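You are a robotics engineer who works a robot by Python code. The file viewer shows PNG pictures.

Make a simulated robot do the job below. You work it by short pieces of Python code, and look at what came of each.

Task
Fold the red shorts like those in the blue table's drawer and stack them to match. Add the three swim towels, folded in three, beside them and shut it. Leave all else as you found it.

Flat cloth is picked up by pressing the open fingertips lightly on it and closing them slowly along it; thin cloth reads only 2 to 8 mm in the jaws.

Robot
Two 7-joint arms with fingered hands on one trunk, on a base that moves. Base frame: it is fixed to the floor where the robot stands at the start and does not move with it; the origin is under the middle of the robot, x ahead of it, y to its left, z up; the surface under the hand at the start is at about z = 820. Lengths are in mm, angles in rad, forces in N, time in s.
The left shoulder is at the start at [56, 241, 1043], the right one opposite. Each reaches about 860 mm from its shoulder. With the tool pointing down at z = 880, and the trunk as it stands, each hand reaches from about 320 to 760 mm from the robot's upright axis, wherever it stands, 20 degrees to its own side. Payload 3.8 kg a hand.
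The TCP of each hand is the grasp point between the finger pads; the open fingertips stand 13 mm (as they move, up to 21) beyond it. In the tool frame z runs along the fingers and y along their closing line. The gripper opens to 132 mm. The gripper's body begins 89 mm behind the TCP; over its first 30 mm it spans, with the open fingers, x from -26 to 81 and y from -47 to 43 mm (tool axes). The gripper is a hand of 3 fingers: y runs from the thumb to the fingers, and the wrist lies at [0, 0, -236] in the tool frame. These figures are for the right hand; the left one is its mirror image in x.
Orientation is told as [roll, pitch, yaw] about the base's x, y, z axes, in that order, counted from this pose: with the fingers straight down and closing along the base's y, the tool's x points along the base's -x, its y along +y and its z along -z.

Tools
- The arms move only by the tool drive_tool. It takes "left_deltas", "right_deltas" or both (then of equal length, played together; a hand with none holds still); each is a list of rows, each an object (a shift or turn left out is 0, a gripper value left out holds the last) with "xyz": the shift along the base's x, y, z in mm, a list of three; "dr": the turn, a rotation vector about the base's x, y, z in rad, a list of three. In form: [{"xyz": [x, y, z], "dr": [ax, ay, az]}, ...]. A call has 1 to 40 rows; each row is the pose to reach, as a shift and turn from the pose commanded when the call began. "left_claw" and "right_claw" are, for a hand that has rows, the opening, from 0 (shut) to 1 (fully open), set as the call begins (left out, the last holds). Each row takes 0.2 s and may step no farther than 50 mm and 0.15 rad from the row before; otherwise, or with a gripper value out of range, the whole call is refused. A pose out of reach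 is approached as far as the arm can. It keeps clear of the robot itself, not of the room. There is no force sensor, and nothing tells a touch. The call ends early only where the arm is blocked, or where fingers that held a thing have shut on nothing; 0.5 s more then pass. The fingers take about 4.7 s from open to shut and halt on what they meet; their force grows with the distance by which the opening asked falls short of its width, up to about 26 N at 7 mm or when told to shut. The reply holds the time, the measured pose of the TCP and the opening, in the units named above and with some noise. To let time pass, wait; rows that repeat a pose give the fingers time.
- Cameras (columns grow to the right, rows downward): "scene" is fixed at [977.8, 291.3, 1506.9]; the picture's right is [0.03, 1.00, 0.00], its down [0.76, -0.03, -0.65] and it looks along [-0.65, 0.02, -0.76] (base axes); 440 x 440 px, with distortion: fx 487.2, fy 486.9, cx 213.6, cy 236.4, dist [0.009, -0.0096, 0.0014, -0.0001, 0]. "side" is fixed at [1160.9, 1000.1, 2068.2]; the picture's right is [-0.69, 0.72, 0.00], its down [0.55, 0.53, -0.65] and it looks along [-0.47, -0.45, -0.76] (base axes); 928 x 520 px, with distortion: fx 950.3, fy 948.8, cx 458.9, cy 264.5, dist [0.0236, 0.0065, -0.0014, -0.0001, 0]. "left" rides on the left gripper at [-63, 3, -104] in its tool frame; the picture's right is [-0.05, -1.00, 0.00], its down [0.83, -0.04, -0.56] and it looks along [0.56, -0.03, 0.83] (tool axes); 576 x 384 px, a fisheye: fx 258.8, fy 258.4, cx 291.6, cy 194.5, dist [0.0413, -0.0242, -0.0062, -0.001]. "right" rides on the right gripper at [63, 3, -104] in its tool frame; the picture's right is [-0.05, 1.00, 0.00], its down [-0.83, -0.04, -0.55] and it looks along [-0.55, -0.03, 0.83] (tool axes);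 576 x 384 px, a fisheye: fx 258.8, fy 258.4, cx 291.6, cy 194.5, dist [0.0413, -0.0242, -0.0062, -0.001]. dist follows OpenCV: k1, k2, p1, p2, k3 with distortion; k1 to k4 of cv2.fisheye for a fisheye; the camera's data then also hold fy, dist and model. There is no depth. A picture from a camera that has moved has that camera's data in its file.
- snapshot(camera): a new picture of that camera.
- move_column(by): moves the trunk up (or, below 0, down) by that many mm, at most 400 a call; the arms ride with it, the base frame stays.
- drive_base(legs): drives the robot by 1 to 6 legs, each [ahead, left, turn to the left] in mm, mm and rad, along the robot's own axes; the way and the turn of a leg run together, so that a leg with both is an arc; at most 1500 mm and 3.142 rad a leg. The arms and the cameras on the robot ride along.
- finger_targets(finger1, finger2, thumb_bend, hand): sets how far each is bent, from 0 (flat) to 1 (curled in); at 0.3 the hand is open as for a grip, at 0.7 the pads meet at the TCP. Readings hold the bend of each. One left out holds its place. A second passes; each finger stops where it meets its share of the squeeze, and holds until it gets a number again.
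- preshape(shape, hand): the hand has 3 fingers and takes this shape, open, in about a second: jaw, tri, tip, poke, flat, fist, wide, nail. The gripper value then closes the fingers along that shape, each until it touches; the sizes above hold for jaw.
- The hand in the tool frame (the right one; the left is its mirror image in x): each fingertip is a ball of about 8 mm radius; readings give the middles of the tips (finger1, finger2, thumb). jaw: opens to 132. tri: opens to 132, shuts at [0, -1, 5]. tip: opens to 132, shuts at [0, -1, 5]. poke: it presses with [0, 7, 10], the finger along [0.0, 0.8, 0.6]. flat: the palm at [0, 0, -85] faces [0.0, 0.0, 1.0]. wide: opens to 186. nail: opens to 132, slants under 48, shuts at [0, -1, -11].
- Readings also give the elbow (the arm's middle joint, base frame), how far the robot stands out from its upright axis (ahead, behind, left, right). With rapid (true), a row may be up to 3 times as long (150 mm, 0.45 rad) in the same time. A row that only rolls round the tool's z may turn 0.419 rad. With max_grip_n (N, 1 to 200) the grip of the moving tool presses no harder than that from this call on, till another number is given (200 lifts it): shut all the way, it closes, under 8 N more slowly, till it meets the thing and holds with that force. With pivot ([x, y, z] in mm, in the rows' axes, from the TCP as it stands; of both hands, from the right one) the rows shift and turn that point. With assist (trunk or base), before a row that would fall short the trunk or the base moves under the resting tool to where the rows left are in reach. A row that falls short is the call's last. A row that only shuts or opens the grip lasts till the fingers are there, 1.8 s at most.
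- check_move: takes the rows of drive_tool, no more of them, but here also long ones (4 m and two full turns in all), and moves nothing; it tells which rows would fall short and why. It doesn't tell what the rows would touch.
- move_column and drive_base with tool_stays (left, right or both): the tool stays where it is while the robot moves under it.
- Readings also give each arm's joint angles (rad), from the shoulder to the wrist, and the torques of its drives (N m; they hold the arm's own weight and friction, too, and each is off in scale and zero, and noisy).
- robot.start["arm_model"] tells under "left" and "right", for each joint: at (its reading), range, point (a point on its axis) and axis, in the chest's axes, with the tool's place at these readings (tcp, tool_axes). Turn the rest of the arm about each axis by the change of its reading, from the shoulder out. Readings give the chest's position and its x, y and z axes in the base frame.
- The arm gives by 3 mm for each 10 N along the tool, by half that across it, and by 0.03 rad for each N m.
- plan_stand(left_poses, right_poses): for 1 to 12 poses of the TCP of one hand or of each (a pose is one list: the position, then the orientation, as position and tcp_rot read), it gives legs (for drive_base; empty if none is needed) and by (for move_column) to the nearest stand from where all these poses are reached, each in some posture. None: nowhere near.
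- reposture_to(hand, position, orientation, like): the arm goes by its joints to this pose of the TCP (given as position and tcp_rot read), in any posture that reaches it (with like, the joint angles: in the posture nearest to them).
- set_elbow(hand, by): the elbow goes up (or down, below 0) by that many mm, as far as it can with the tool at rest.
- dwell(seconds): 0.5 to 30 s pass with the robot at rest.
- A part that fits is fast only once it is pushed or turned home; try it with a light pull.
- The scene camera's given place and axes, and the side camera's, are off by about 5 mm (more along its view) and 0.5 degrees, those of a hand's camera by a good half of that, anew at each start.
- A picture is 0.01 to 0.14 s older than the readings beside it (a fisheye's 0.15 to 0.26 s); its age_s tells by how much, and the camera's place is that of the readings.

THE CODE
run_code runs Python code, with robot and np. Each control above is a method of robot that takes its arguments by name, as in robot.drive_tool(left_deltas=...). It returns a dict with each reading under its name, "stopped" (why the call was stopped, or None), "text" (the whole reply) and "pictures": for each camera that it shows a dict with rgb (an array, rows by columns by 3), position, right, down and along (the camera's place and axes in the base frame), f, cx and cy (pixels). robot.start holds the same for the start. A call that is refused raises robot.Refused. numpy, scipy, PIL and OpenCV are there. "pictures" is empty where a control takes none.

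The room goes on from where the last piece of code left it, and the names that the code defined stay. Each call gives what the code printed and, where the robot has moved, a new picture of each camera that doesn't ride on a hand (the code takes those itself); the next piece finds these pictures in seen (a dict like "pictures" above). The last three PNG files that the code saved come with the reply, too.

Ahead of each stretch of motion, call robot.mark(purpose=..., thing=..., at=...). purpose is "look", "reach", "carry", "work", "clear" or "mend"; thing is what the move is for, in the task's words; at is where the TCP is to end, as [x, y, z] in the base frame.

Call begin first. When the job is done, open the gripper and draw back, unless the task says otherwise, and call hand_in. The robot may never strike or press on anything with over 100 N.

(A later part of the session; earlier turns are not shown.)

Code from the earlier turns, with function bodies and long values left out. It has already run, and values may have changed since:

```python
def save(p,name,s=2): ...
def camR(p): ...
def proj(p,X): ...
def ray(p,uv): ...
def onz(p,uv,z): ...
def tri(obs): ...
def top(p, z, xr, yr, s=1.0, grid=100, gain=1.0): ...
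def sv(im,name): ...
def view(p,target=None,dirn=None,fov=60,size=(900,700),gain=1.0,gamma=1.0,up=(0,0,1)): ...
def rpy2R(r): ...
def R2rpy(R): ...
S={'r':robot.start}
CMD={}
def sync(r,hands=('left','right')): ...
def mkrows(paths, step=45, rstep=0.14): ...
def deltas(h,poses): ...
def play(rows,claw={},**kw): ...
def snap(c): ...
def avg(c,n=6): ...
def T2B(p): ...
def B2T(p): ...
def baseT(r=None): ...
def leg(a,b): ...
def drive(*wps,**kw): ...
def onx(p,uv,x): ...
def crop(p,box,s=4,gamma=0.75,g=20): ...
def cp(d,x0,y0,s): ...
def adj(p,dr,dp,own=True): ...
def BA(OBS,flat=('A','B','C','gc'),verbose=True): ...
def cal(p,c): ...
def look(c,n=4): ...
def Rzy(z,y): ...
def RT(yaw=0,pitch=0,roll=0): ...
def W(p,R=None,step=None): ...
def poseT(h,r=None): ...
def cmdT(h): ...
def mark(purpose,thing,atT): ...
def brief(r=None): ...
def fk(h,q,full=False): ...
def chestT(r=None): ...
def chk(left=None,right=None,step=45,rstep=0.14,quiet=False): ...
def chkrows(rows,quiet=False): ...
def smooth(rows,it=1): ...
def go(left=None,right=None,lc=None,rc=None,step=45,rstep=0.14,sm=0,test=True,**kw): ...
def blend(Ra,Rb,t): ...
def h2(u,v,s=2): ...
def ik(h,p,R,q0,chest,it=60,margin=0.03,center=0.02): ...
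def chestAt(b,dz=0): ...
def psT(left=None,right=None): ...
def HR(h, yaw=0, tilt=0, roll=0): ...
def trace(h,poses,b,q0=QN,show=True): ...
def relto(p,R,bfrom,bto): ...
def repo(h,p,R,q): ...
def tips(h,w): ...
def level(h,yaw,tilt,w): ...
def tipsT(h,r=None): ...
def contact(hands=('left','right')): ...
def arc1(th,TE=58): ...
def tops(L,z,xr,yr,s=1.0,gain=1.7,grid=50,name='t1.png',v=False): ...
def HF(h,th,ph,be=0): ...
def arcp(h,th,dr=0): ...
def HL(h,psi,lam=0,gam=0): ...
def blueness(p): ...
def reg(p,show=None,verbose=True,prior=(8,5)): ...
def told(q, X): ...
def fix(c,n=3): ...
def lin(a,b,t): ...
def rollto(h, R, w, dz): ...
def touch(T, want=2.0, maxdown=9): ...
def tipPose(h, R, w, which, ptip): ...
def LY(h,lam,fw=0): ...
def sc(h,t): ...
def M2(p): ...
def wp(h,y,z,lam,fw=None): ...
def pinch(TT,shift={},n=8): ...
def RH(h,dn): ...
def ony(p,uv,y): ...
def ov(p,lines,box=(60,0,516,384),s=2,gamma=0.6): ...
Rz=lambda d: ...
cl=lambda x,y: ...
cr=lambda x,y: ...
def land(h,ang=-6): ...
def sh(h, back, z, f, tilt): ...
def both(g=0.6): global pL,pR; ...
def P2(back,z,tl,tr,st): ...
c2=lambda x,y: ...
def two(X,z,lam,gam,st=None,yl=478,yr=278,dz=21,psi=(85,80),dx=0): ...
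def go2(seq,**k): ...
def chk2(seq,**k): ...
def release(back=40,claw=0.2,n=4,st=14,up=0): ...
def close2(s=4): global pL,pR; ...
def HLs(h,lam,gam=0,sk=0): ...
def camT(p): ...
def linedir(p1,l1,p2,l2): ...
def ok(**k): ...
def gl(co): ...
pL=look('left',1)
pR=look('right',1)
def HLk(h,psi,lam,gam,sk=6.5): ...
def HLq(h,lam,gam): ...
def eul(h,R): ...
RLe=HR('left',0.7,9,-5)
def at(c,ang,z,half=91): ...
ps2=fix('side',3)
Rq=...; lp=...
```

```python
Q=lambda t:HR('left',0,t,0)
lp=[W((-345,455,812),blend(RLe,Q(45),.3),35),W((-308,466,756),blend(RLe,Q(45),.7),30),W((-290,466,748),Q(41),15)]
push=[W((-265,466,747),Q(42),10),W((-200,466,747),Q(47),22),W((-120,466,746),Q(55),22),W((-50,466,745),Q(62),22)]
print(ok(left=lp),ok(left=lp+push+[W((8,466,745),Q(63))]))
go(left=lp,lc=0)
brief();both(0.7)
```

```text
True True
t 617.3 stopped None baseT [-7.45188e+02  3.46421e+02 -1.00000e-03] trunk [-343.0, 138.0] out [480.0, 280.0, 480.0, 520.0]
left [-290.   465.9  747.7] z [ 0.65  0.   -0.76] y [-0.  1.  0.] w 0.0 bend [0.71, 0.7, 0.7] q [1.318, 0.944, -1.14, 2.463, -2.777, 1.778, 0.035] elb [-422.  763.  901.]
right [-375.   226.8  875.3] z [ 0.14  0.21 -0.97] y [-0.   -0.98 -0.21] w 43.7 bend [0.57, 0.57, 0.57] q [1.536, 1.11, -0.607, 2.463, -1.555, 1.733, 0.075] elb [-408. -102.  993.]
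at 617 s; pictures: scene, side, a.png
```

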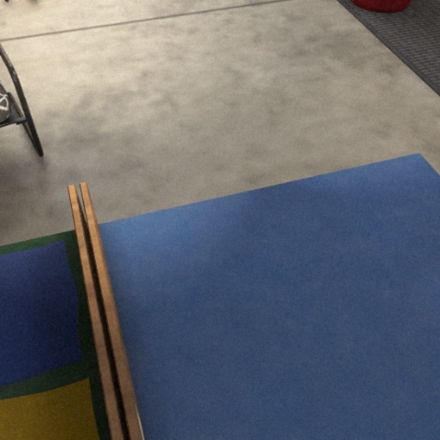

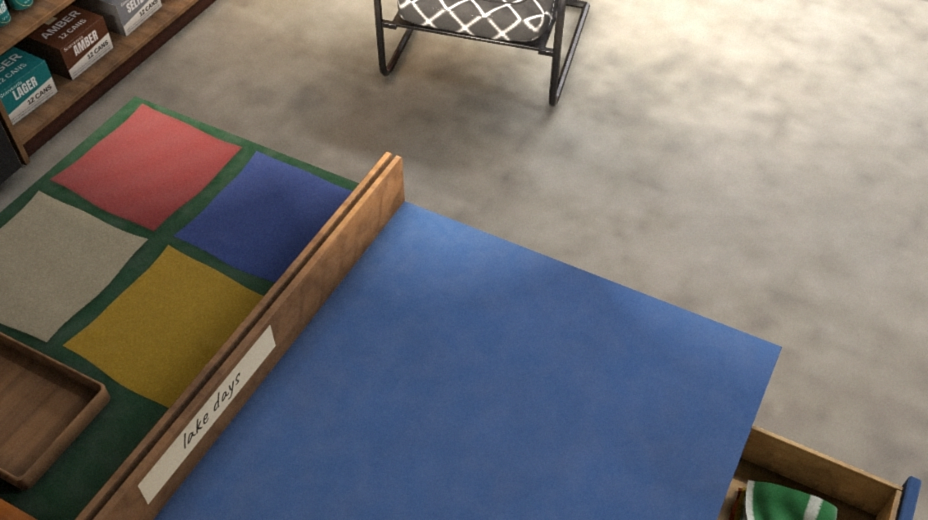

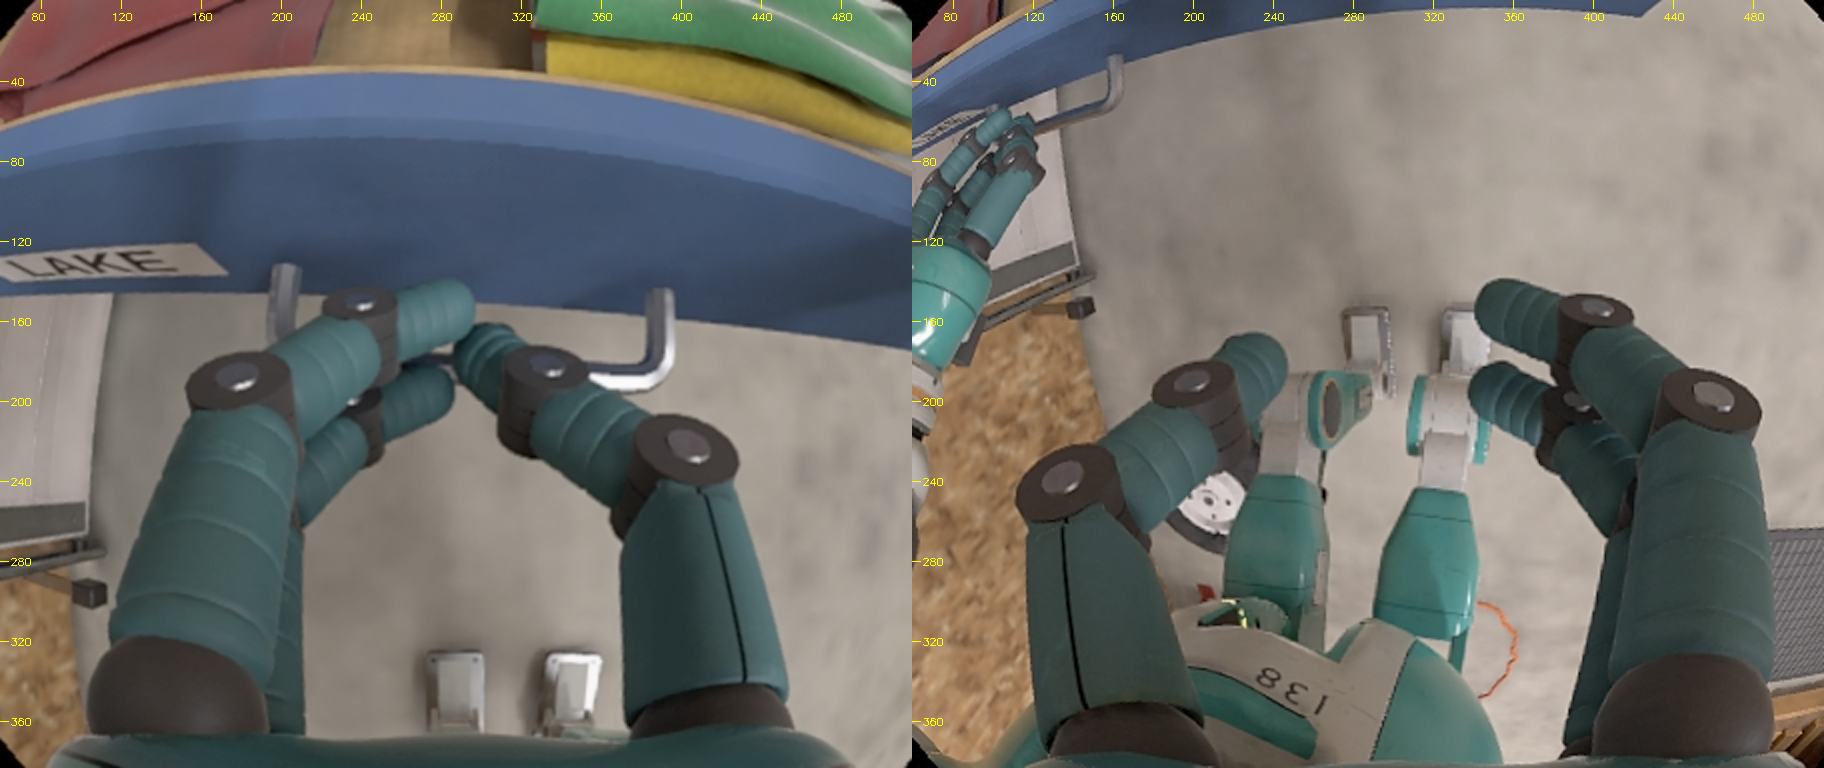

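```python
mark('work',"blue table's drawer",(-5,466,745))
go(left=[W((-265,466,747),Q(42),10),W((-200,466,747),Q(47),20),W((-165,466,747),Q(51),20)])
brief();contact(['left']);both(0.7)
ps=fix('side',3);sv(crop(ps,(700,400,928,520),6,0.7,20),'b.png')
```

```text
t 619.6 stopped None baseT [-7.45092e+02  3.46394e+02 -1.00000e-03] trunk [-343.0, 138.0] out [600.0, 280.0, 480.0, 520.0]
left [-172.4  465.8  742.3] z [ 0.77  0.   -0.64] y [0.01 1.   0.01] w 0.0 bend [0.72, 0.71, 0.72] q [1.532, 0.99, -1.347, 2.135, -2.859, 1.435, 0.084] elb [-395.  756.  952.]
right [-375.5  226.7  875.6] z [ 0.14  0.21 -0.97] y [-0.   -0.98 -0.21] w 43.7 bend [0.57, 0.57, 0.57] q [1.534, 1.108, -0.609, 2.463, -1.559, 1.733, 0.075] elb [-408. -101.  994.]
left err [-7.4 -0.2 -4.7] rot [ 0.007  0.014 -0.006] tipz [741.9 722.2 733. ] tips [[-11.6, 2.9, 2.1], [12.6, 5.7, 3.9], [0.0, -5.4, 1.9]] w 0.0 tau [18.7, 7.51, 11.07, -1.23, -3.73, 0.05, 0.01]
at 620 s; pictures: scene, side, a.png, b.png
```

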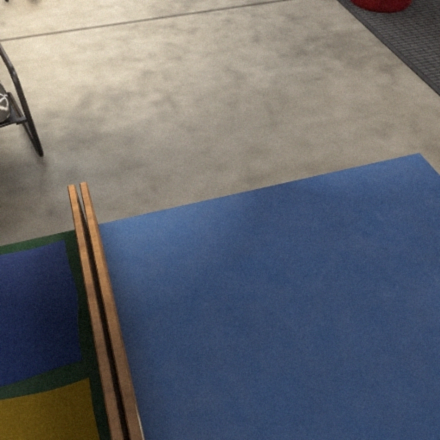

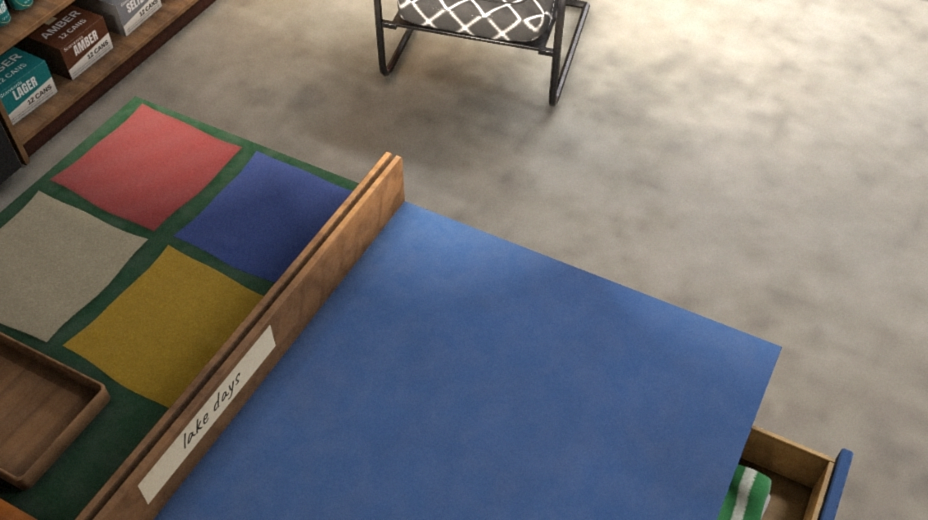

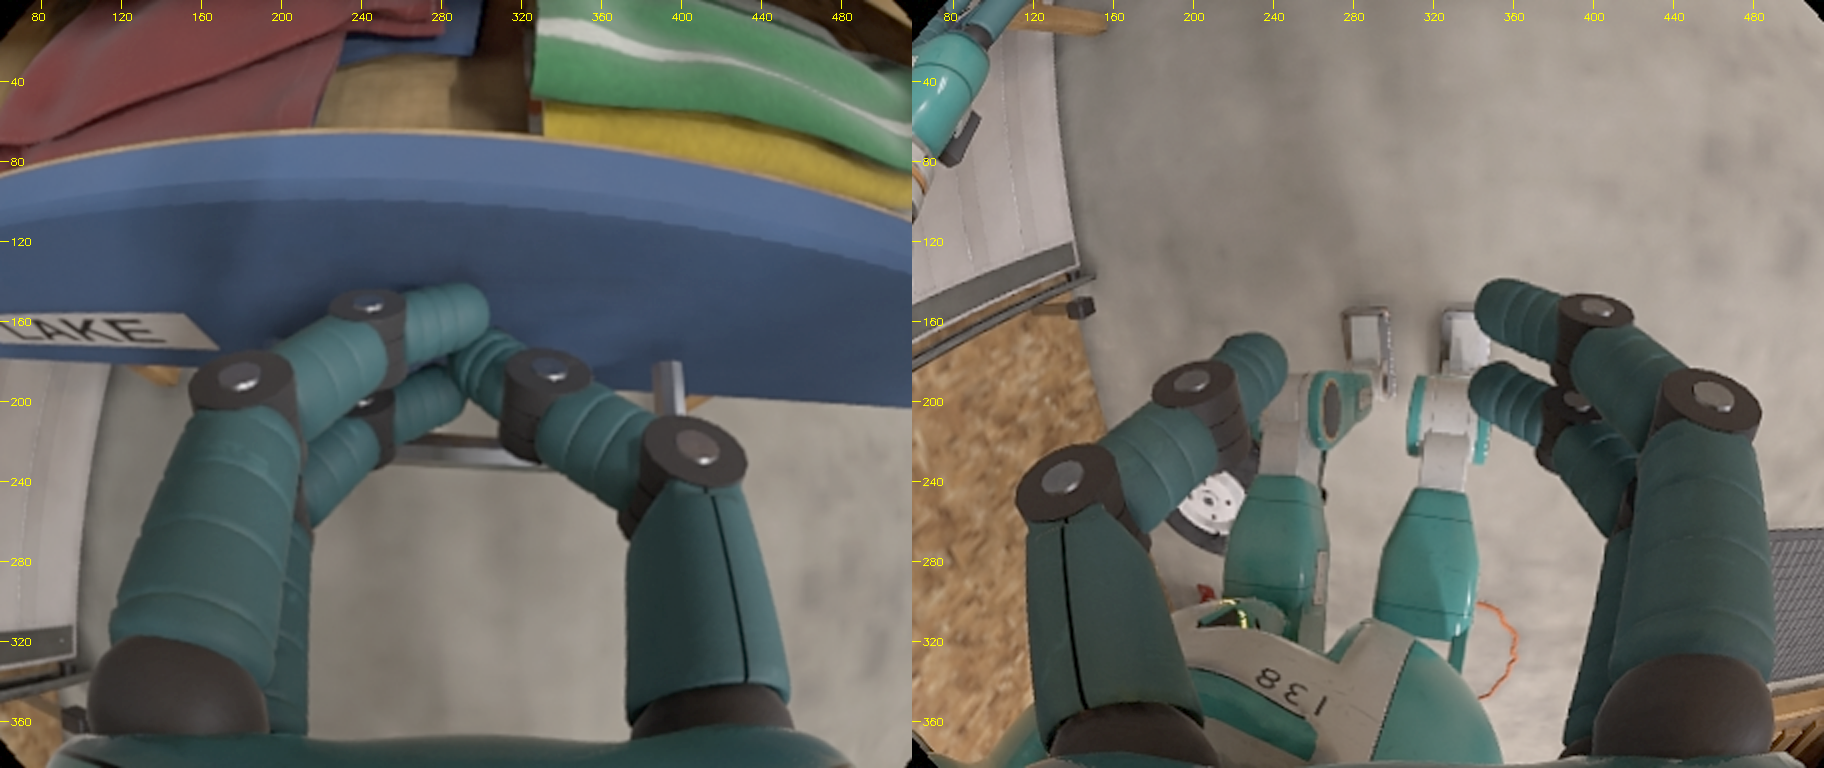

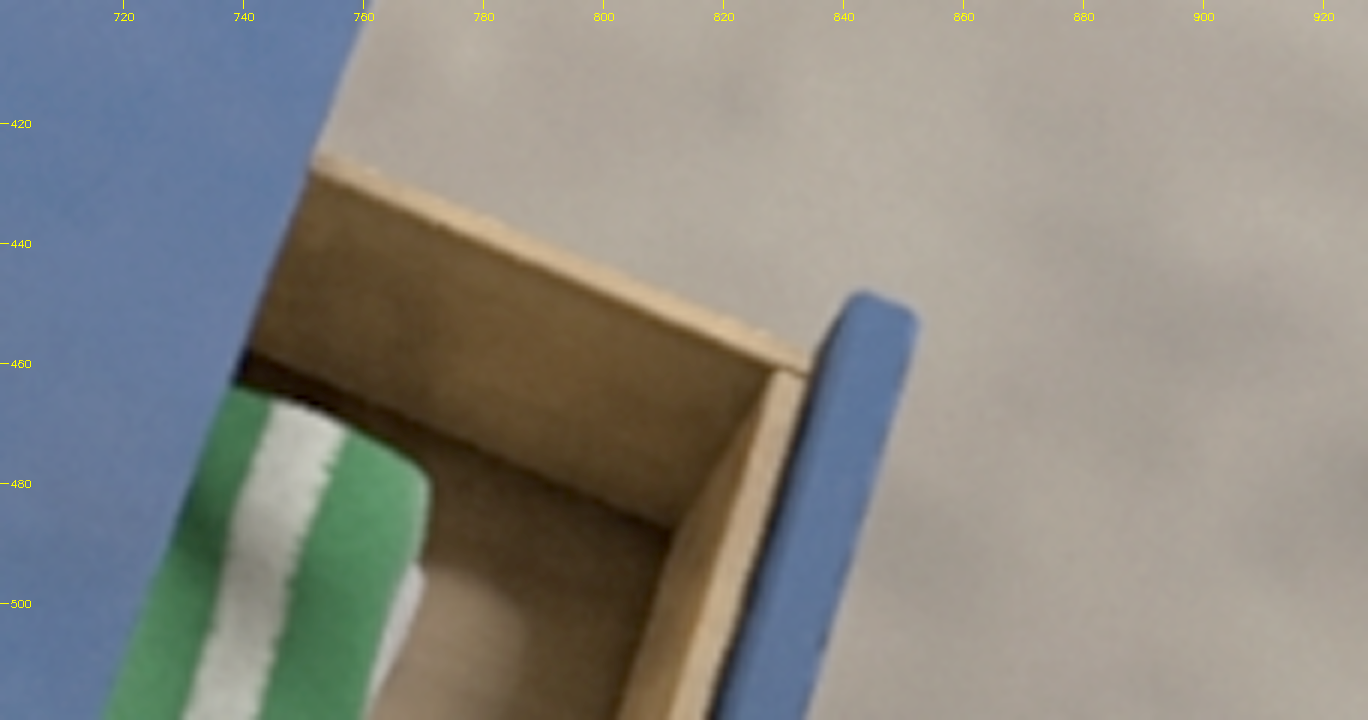

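```python
A_=onz(ps2,(911,475.7),790)[0];B_=onz(ps,(843,447.8),790)[0];print(A_,B_,B_-A_)
go(left=[W((-120,466,747),Q(55),20),W((-70,466,747),Q(60),20),W((-45,466,747),Q(62),15)])
brief();contact(['left']);both(0.7)
ps=fix('side',3);sv(crop(ps,(700,400,928,520),6,0.7,20),'b.png')
```

```text
[-232.74971156  116.11082107  790.        ] [-133.89391068  116.22402773  790.        ] [98.85580088  0.11320666  0.        ]
t 621.9 stopped None baseT [-7.45188e+02  3.46421e+02 -1.00000e-03] trunk [-343.0, 138.0] out [720.0, 280.0, 330.0, 520.0]
left [-53.3 466.6 741.9] z [ 0.88 -0.   -0.48] y [0. 1. 0.] w 1.5 bend [0.73, 0.71, 0.71] q [2.281, 0.648, -2.421, 1.714, -2.864, 1.0, 0.956] elb [-332.  609. 1108.]
right [-375.8  226.5  875.5] z [ 0.14  0.21 -0.97] y [-0.   -0.98 -0.21] w 43.7 bend [0.57, 0.57, 0.57] q [1.534, 1.108, -0.609, 2.463, -1.557, 1.733, 0.075] elb [-408. -101.  993.]
left err [-8.3  0.6 -5.1] rot [ 0.001  0.01  -0.001] tipz [742.7 721.  733.5] tips [[-11.7, 2.1, 3.1], [12.6, 5.7, 3.9], [-0.1, -5.9, 1.1]] w 1.5 tau [22.94, 6.1, 5.31, -8.45, -2.19, 2.73, 0.03]
at 622 s; pictures: scene, side, a.png, b.png
```

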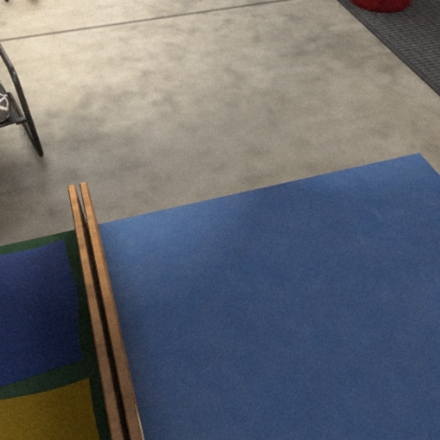

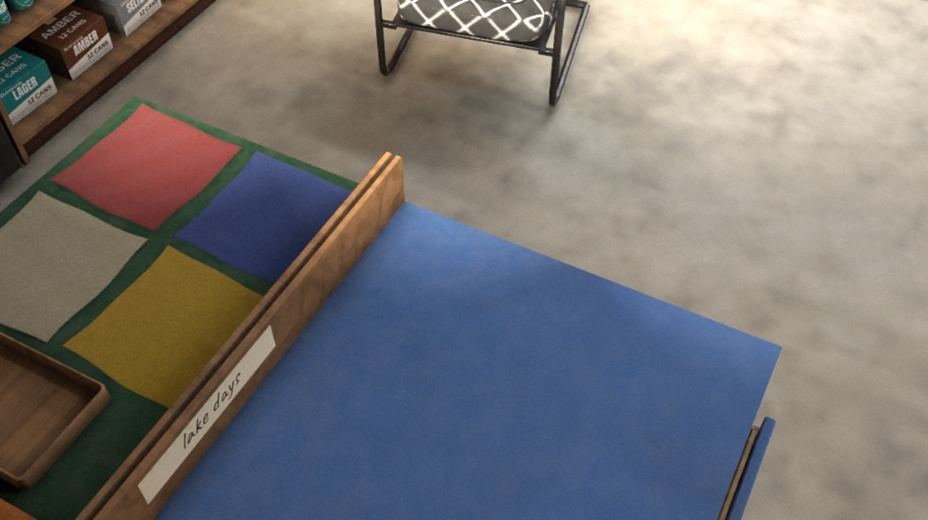

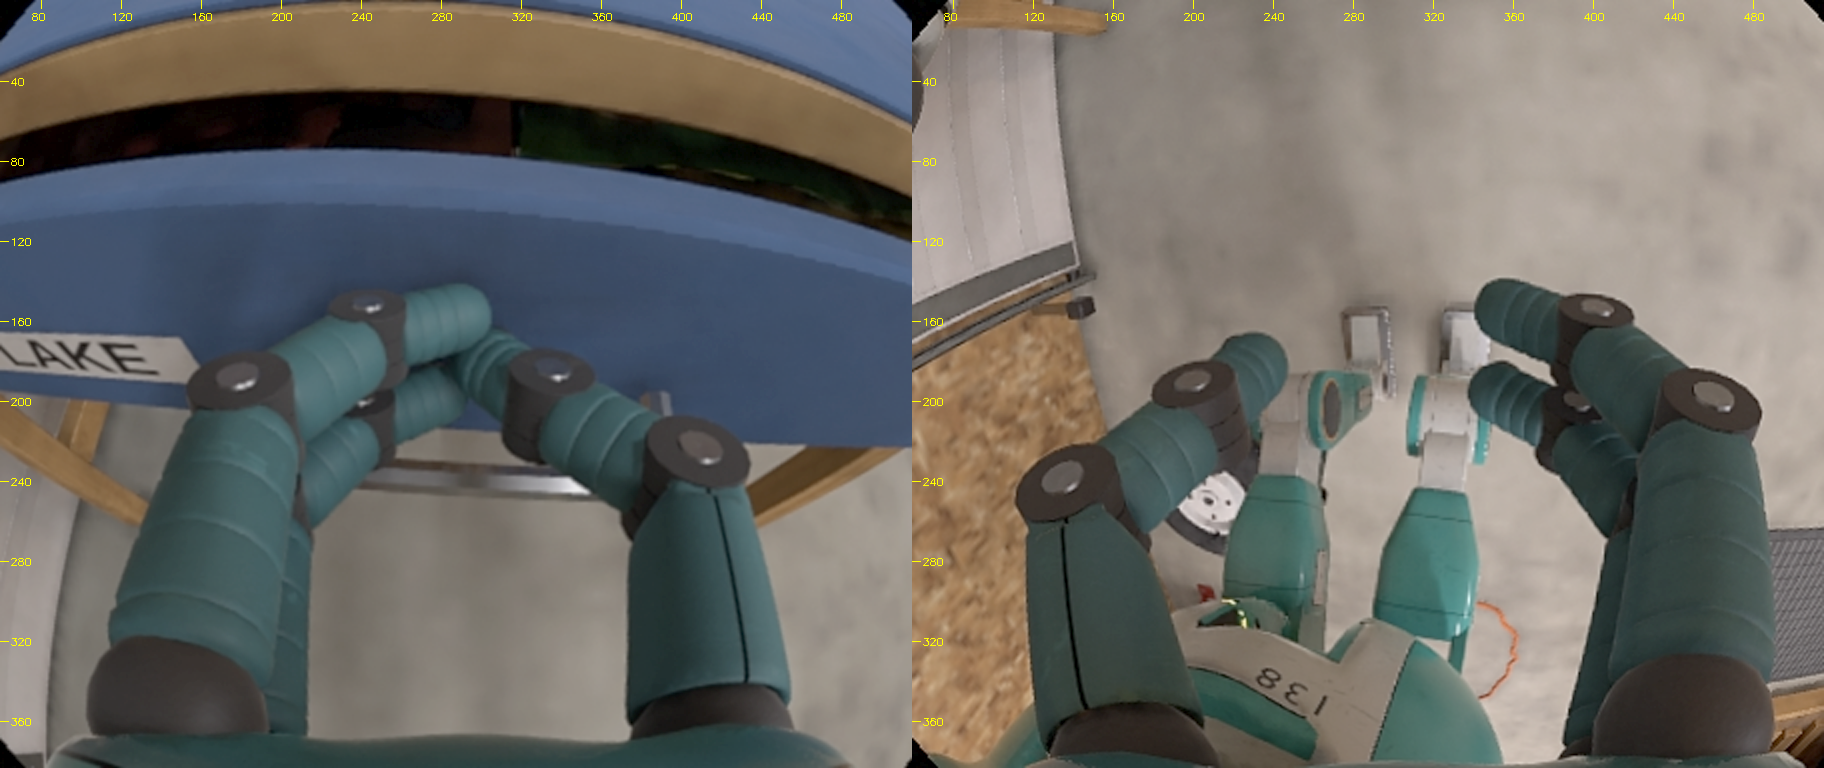

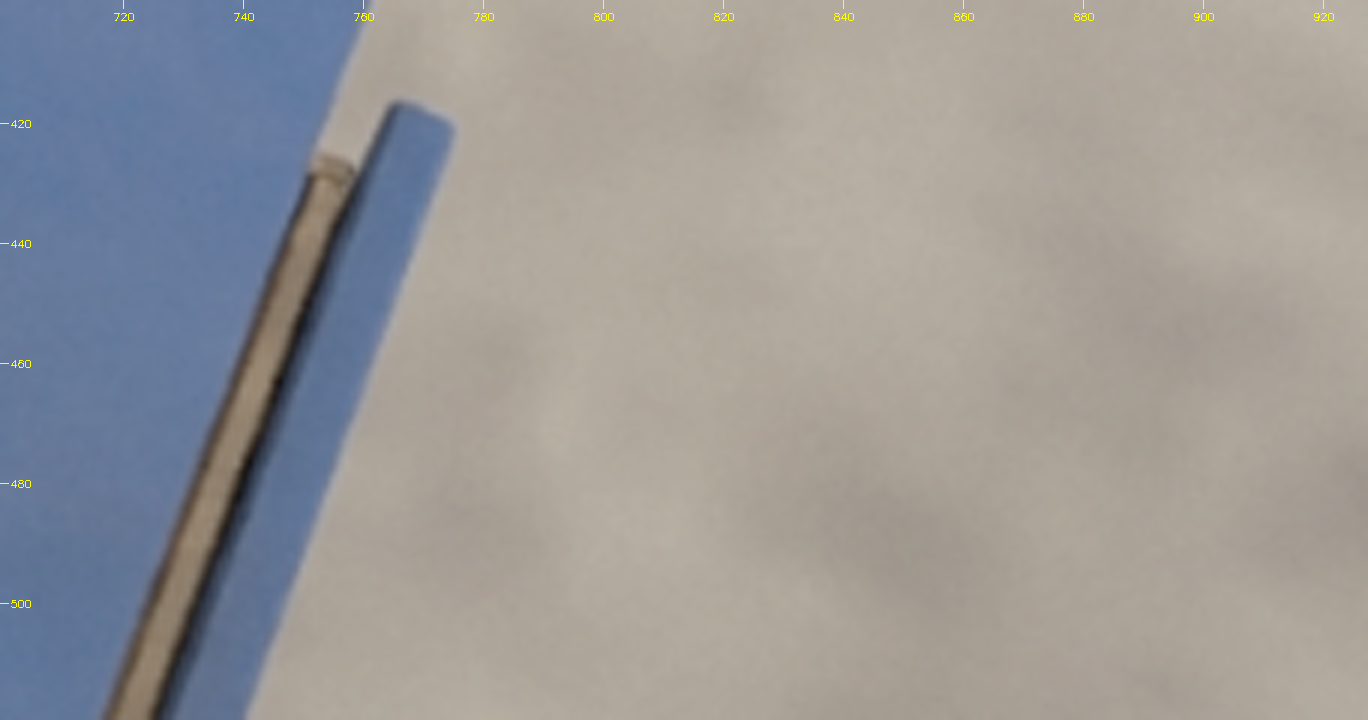

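```python
C_=onz(ps,(766,416),790)[0];print(C_-A_)
go(left=[W((-18,466,745),Q(63),12),W((0,466,744),Q(63),6)])
brief();contact(['left']);both(0.7)
ps=fix('side',3);sv(crop(ps,(700,380,928,520),6,0.7,20),'b.png')
```

```text
[ 2.16730720e+02 -1.05285959e-01  0.00000000e+00]
t 623.8 stopped None baseT [-7.45188e+02  3.46421e+02 -1.00000e-03] trunk [-343.0, 138.0] out [760.0, 280.0, 340.0, 520.0]
left [ -8.  466.5 740.9] z [ 0.89 -0.   -0.46] y [0. 1. 0.] w 1.5 bend [0.73, 0.71, 0.71] q [2.199, 0.649, -2.34, 1.52, -2.868, 0.895, 0.853] elb [-329.  614. 1084.]
right [-376.   226.3  875.4] z [ 0.14  0.21 -0.97] y [-0.   -0.98 -0.21] w 43.7 bend [0.57, 0.57, 0.57] q [1.531, 1.108, -0.611, 2.463, -1.56, 1.731, 0.073] elb [-409. -101.  994.]
left err [-8.   0.5 -3.1] rot [ 0.002  0.007 -0.004] tipz [743.3 719.9 732.5] tips [[-12.8, 2.1, 2.2], [12.6, 5.7, 3.9], [-0.1, -5.9, 1.1]] w 1.5 tau [22.34, 6.39, 5.56, -8.05, -1.87, 1.75, 0.02]
at 624 s; pictures: scene, side, a.png, b.png
```

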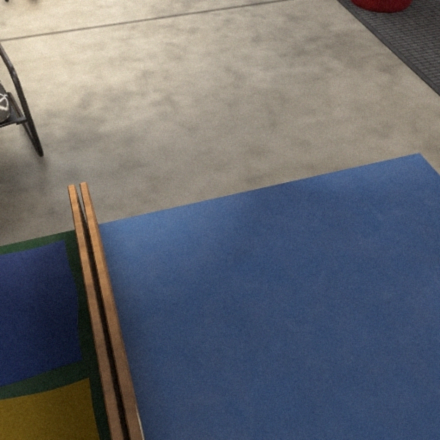

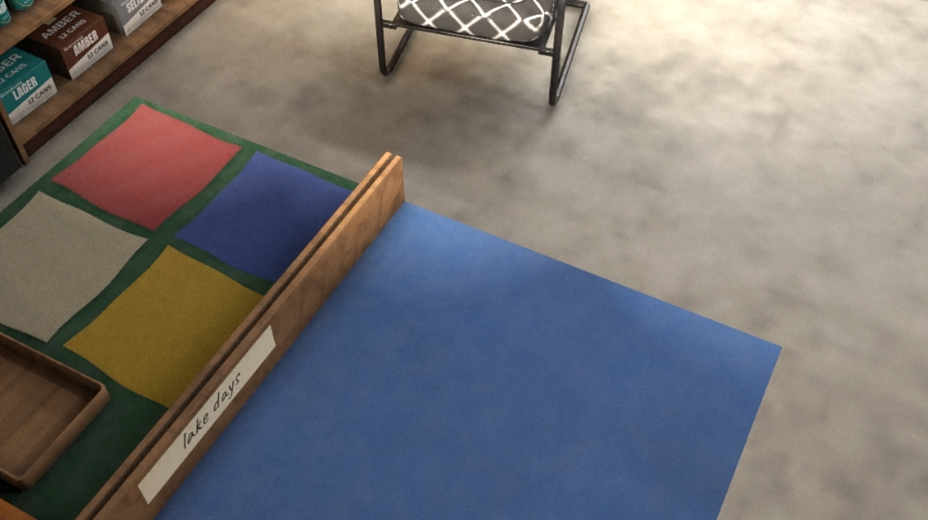

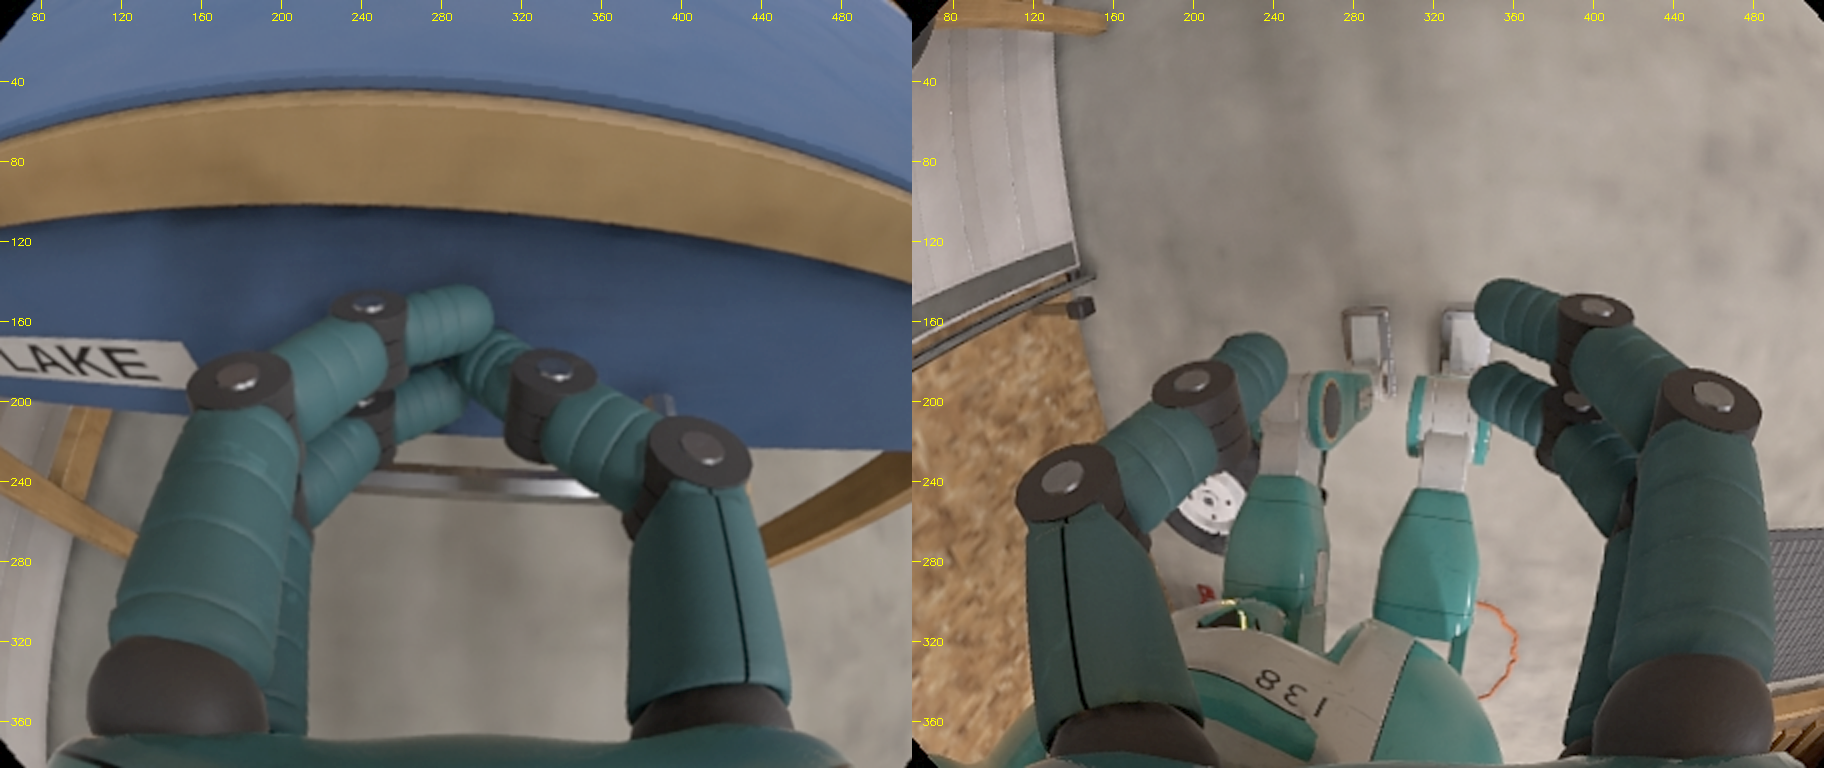

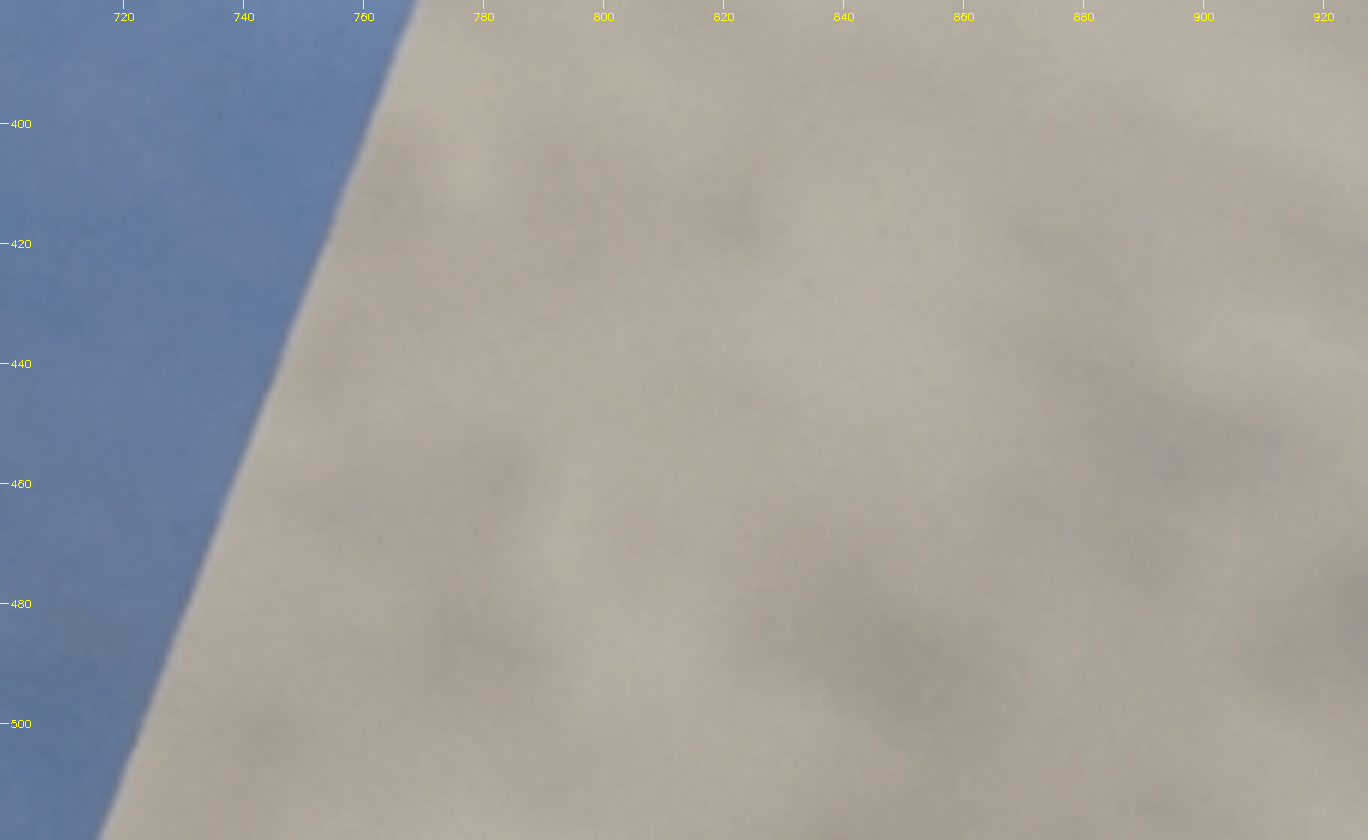

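```python
x=0
for k in range(4):
    x+=5
    go(left=[W((x,466,744),Q(63),5)],test=False)
    p=poseT('left')[0];e=p[0]-x
    print(x,p.round(1),round(e,1),S['r']['left_joint torques'])
    if e<-10.3: break
both(0.7)
```

```text
!! off left 12.1
time_s: 624.4
left_position: [613.6, 902.1, 740.2]
left_tcp_rot: [0.003, -1.093, -1.302]
left_width: 3.6
left_shape: jaw
left_bend: [0.74, 0.71, 0.69]
left_fingertips: [[-11.7, 1.5, 1.3], [12.6, 5.7, 3.9], [0.1, -7.3, 2.3]]
left_joint angles: [2.189, 0.663, -2.316, 1.515, -2.869, 0.894, 0.826]
left_joint torques: [23.13, 6.25, 6.73, -9.66, -2.54, 1.82, 0.03]
left_elbow: [672.0, 1254.0, 1080.2]
right_position: [281.7, 1193.4, 876.0]
right_tcp_rot: [-0.214, 0.136, 1.815]
right_width: 43.7
right_shape: jaw
right_bend: [0.57, 0.57, 0.57]
right_fingertips: [[12.0, 29.8, 4.9], [-12.2, 29.0, 5.4], [0
5 [ -6.4 467.7 740.2] -11.4 [23.13, 6.25, 6.73, -9.66, -2.54, 1.82, 0.03]
at 624 s; pictures: scene, side, a.png
```

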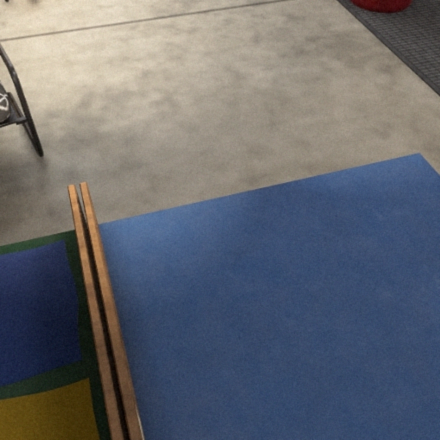

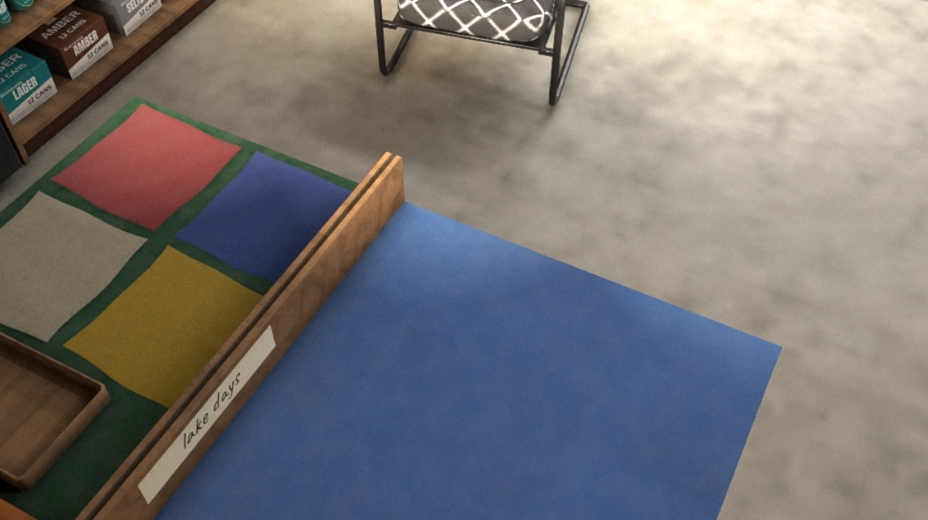

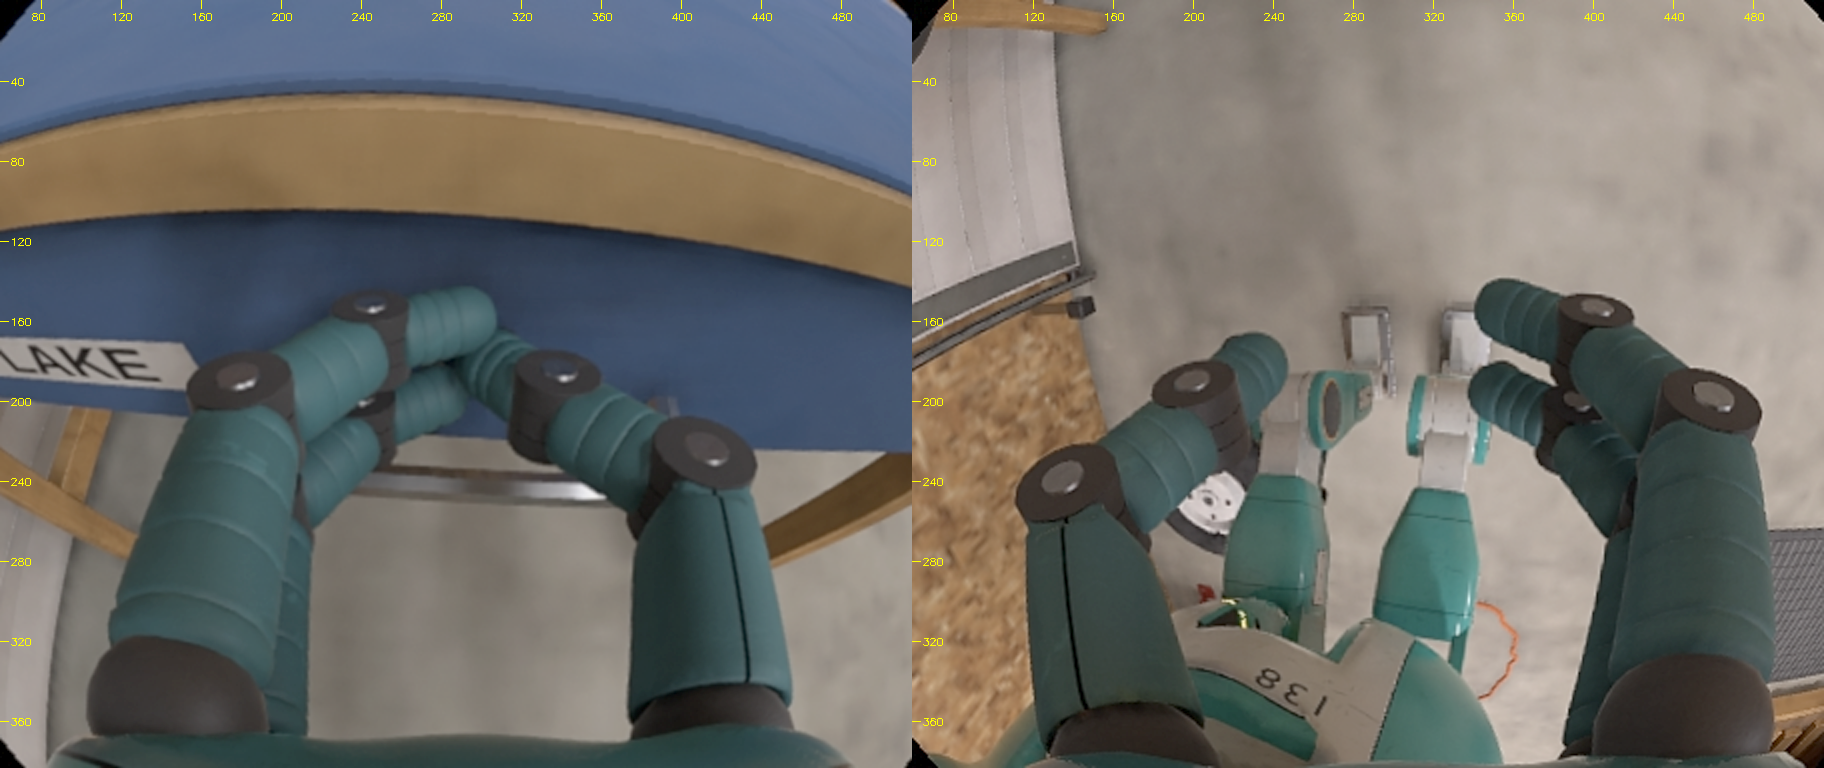

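```python
CMD['left']=W((5,466,744),Q(63))
lp=[W((-40,466,750),Q(63),20),W((-120,475,800),Q(63),35),W((-190,490,865),Q(55),40)]
print(ok(left=lp))
mark('clear',"blue table's drawer",(-190,490,865))
go(left=lp,lc=0.4)
brief()
pL=look('left');pR=look('right')
sv(crop(pL,(0,0,576,384),3,0.8,40),'a.png')
```

```text
True
t 626.8 stopped None baseT [-7.45092e+02  3.46394e+02 -1.00000e-03] trunk [-343.0, 138.0] out [580.0, 280.0, 460.0, 520.0]
left [-189.9  490.1  864.9] z [ 0.82 -0.   -0.57] y [ 0.  1. -0.] w 51.8 bend [0.54, 0.54, 0.55] q [2.499, 1.096, -2.176, 2.381, -2.618, 1.26, 0.613] elb [-394.  725. 1186.]
right [-375.   226.3  875.2] z [ 0.14  0.21 -0.97] y [-0.   -0.98 -0.21] w 43.7 bend [0.57, 0.57, 0.57] q [1.536, 1.11, -0.607, 2.463, -1.555, 1.735, 0.077] elb [-408. -100.  993.]
at 627 s; pictures: scene, side, a.png
```

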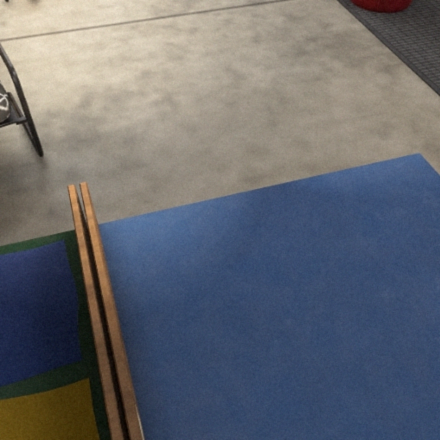

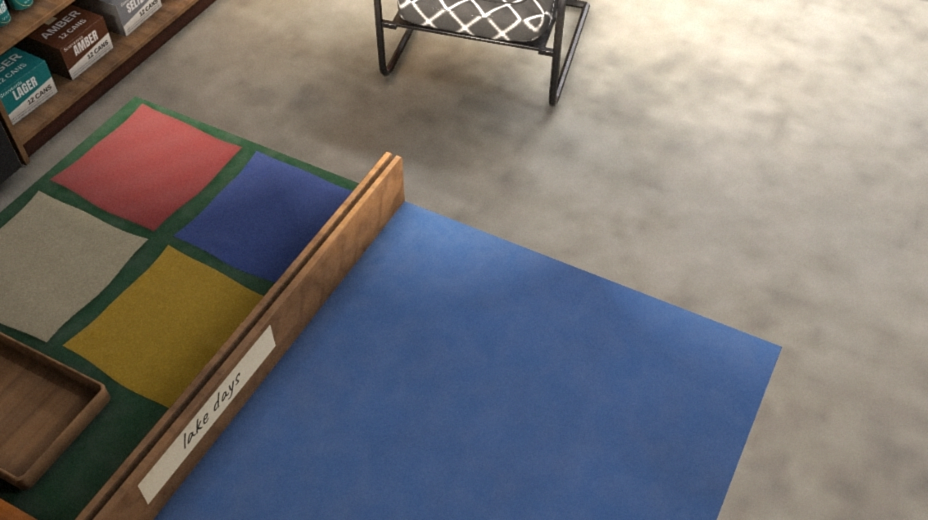

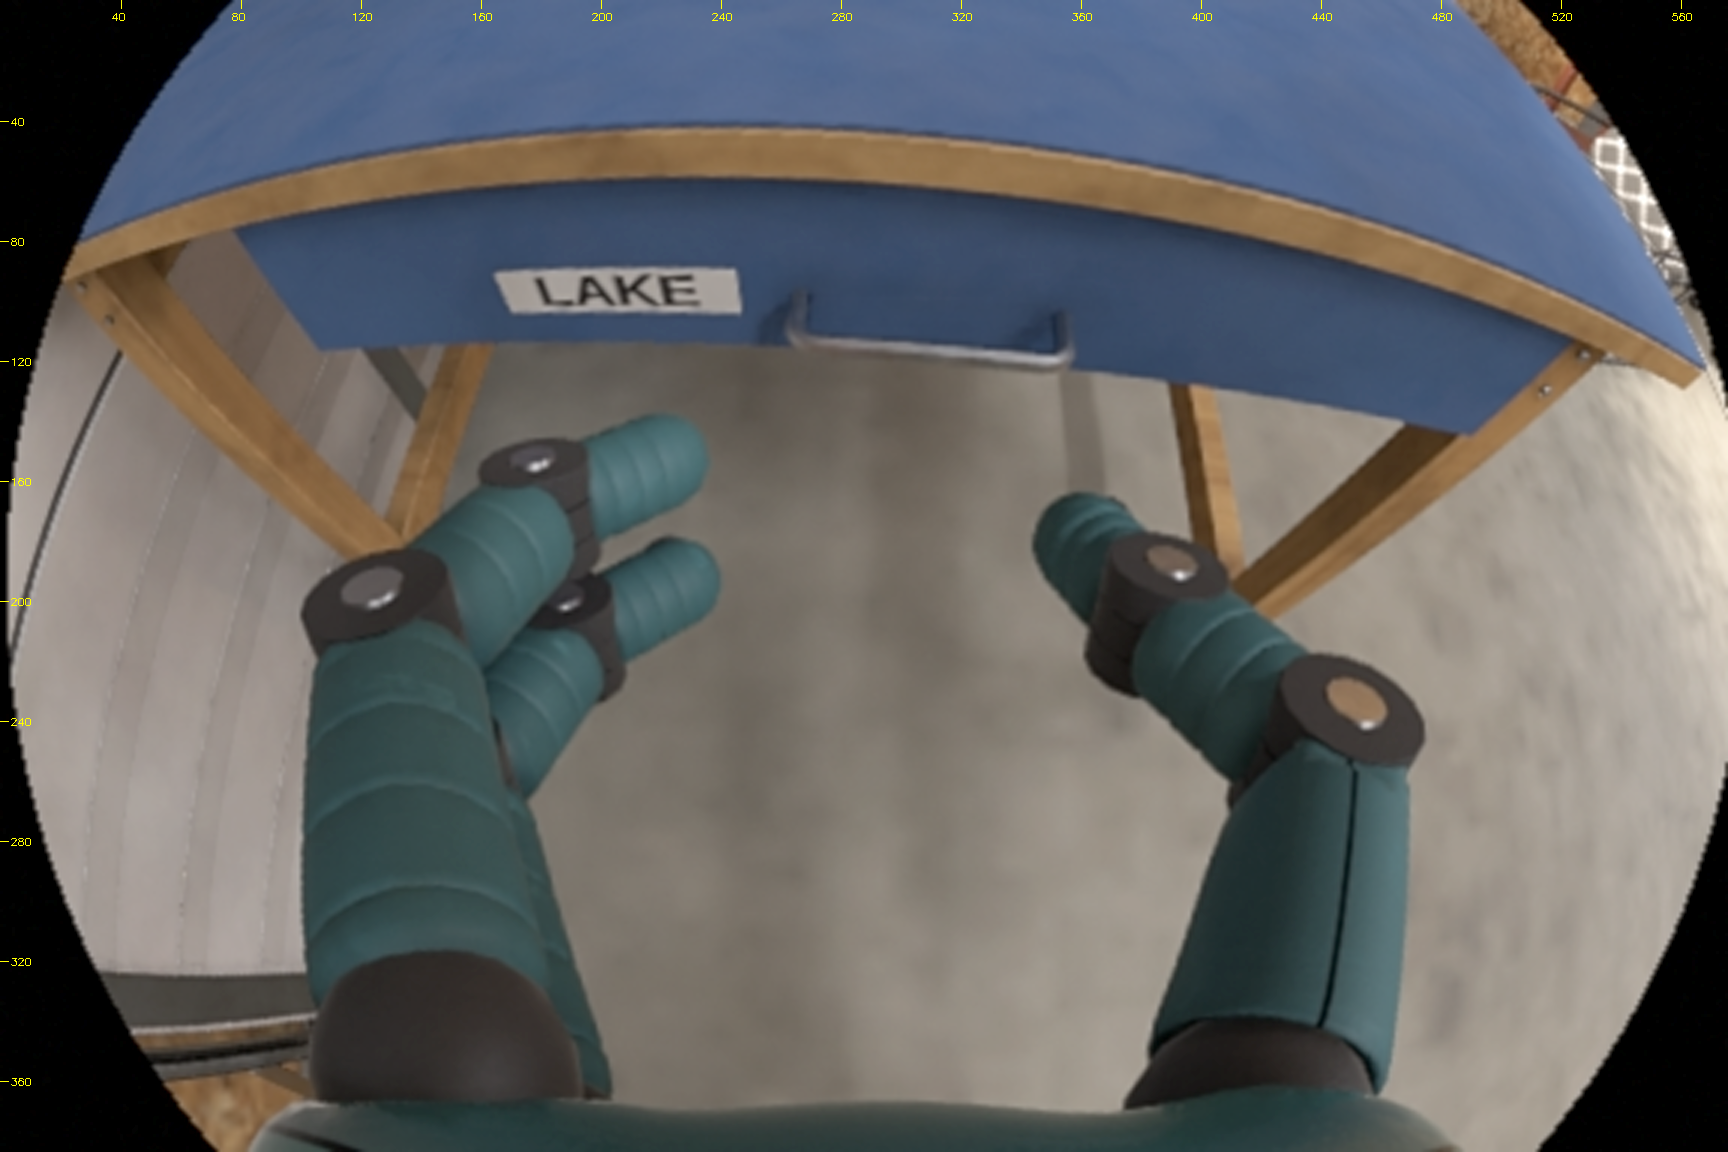

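```python
pL=look('left')
print(onz(pL,(267,99),707),onz(pL,(353.5,106),707),onz(pL,(267,114),707),onz(pL,(353,120),707))
```

```text
[[  4.42926229 518.8961364  707.        ]] [[  2.21370752 397.7197896  707.        ]] [[-22.55120206 516.74899688 707.        ]] [[-23.39285159 400.98470831 707.        ]]
at 627 s; pictures: none, as the robot has not moved
```

Request:
hand_in()

```text
Handed in.
```

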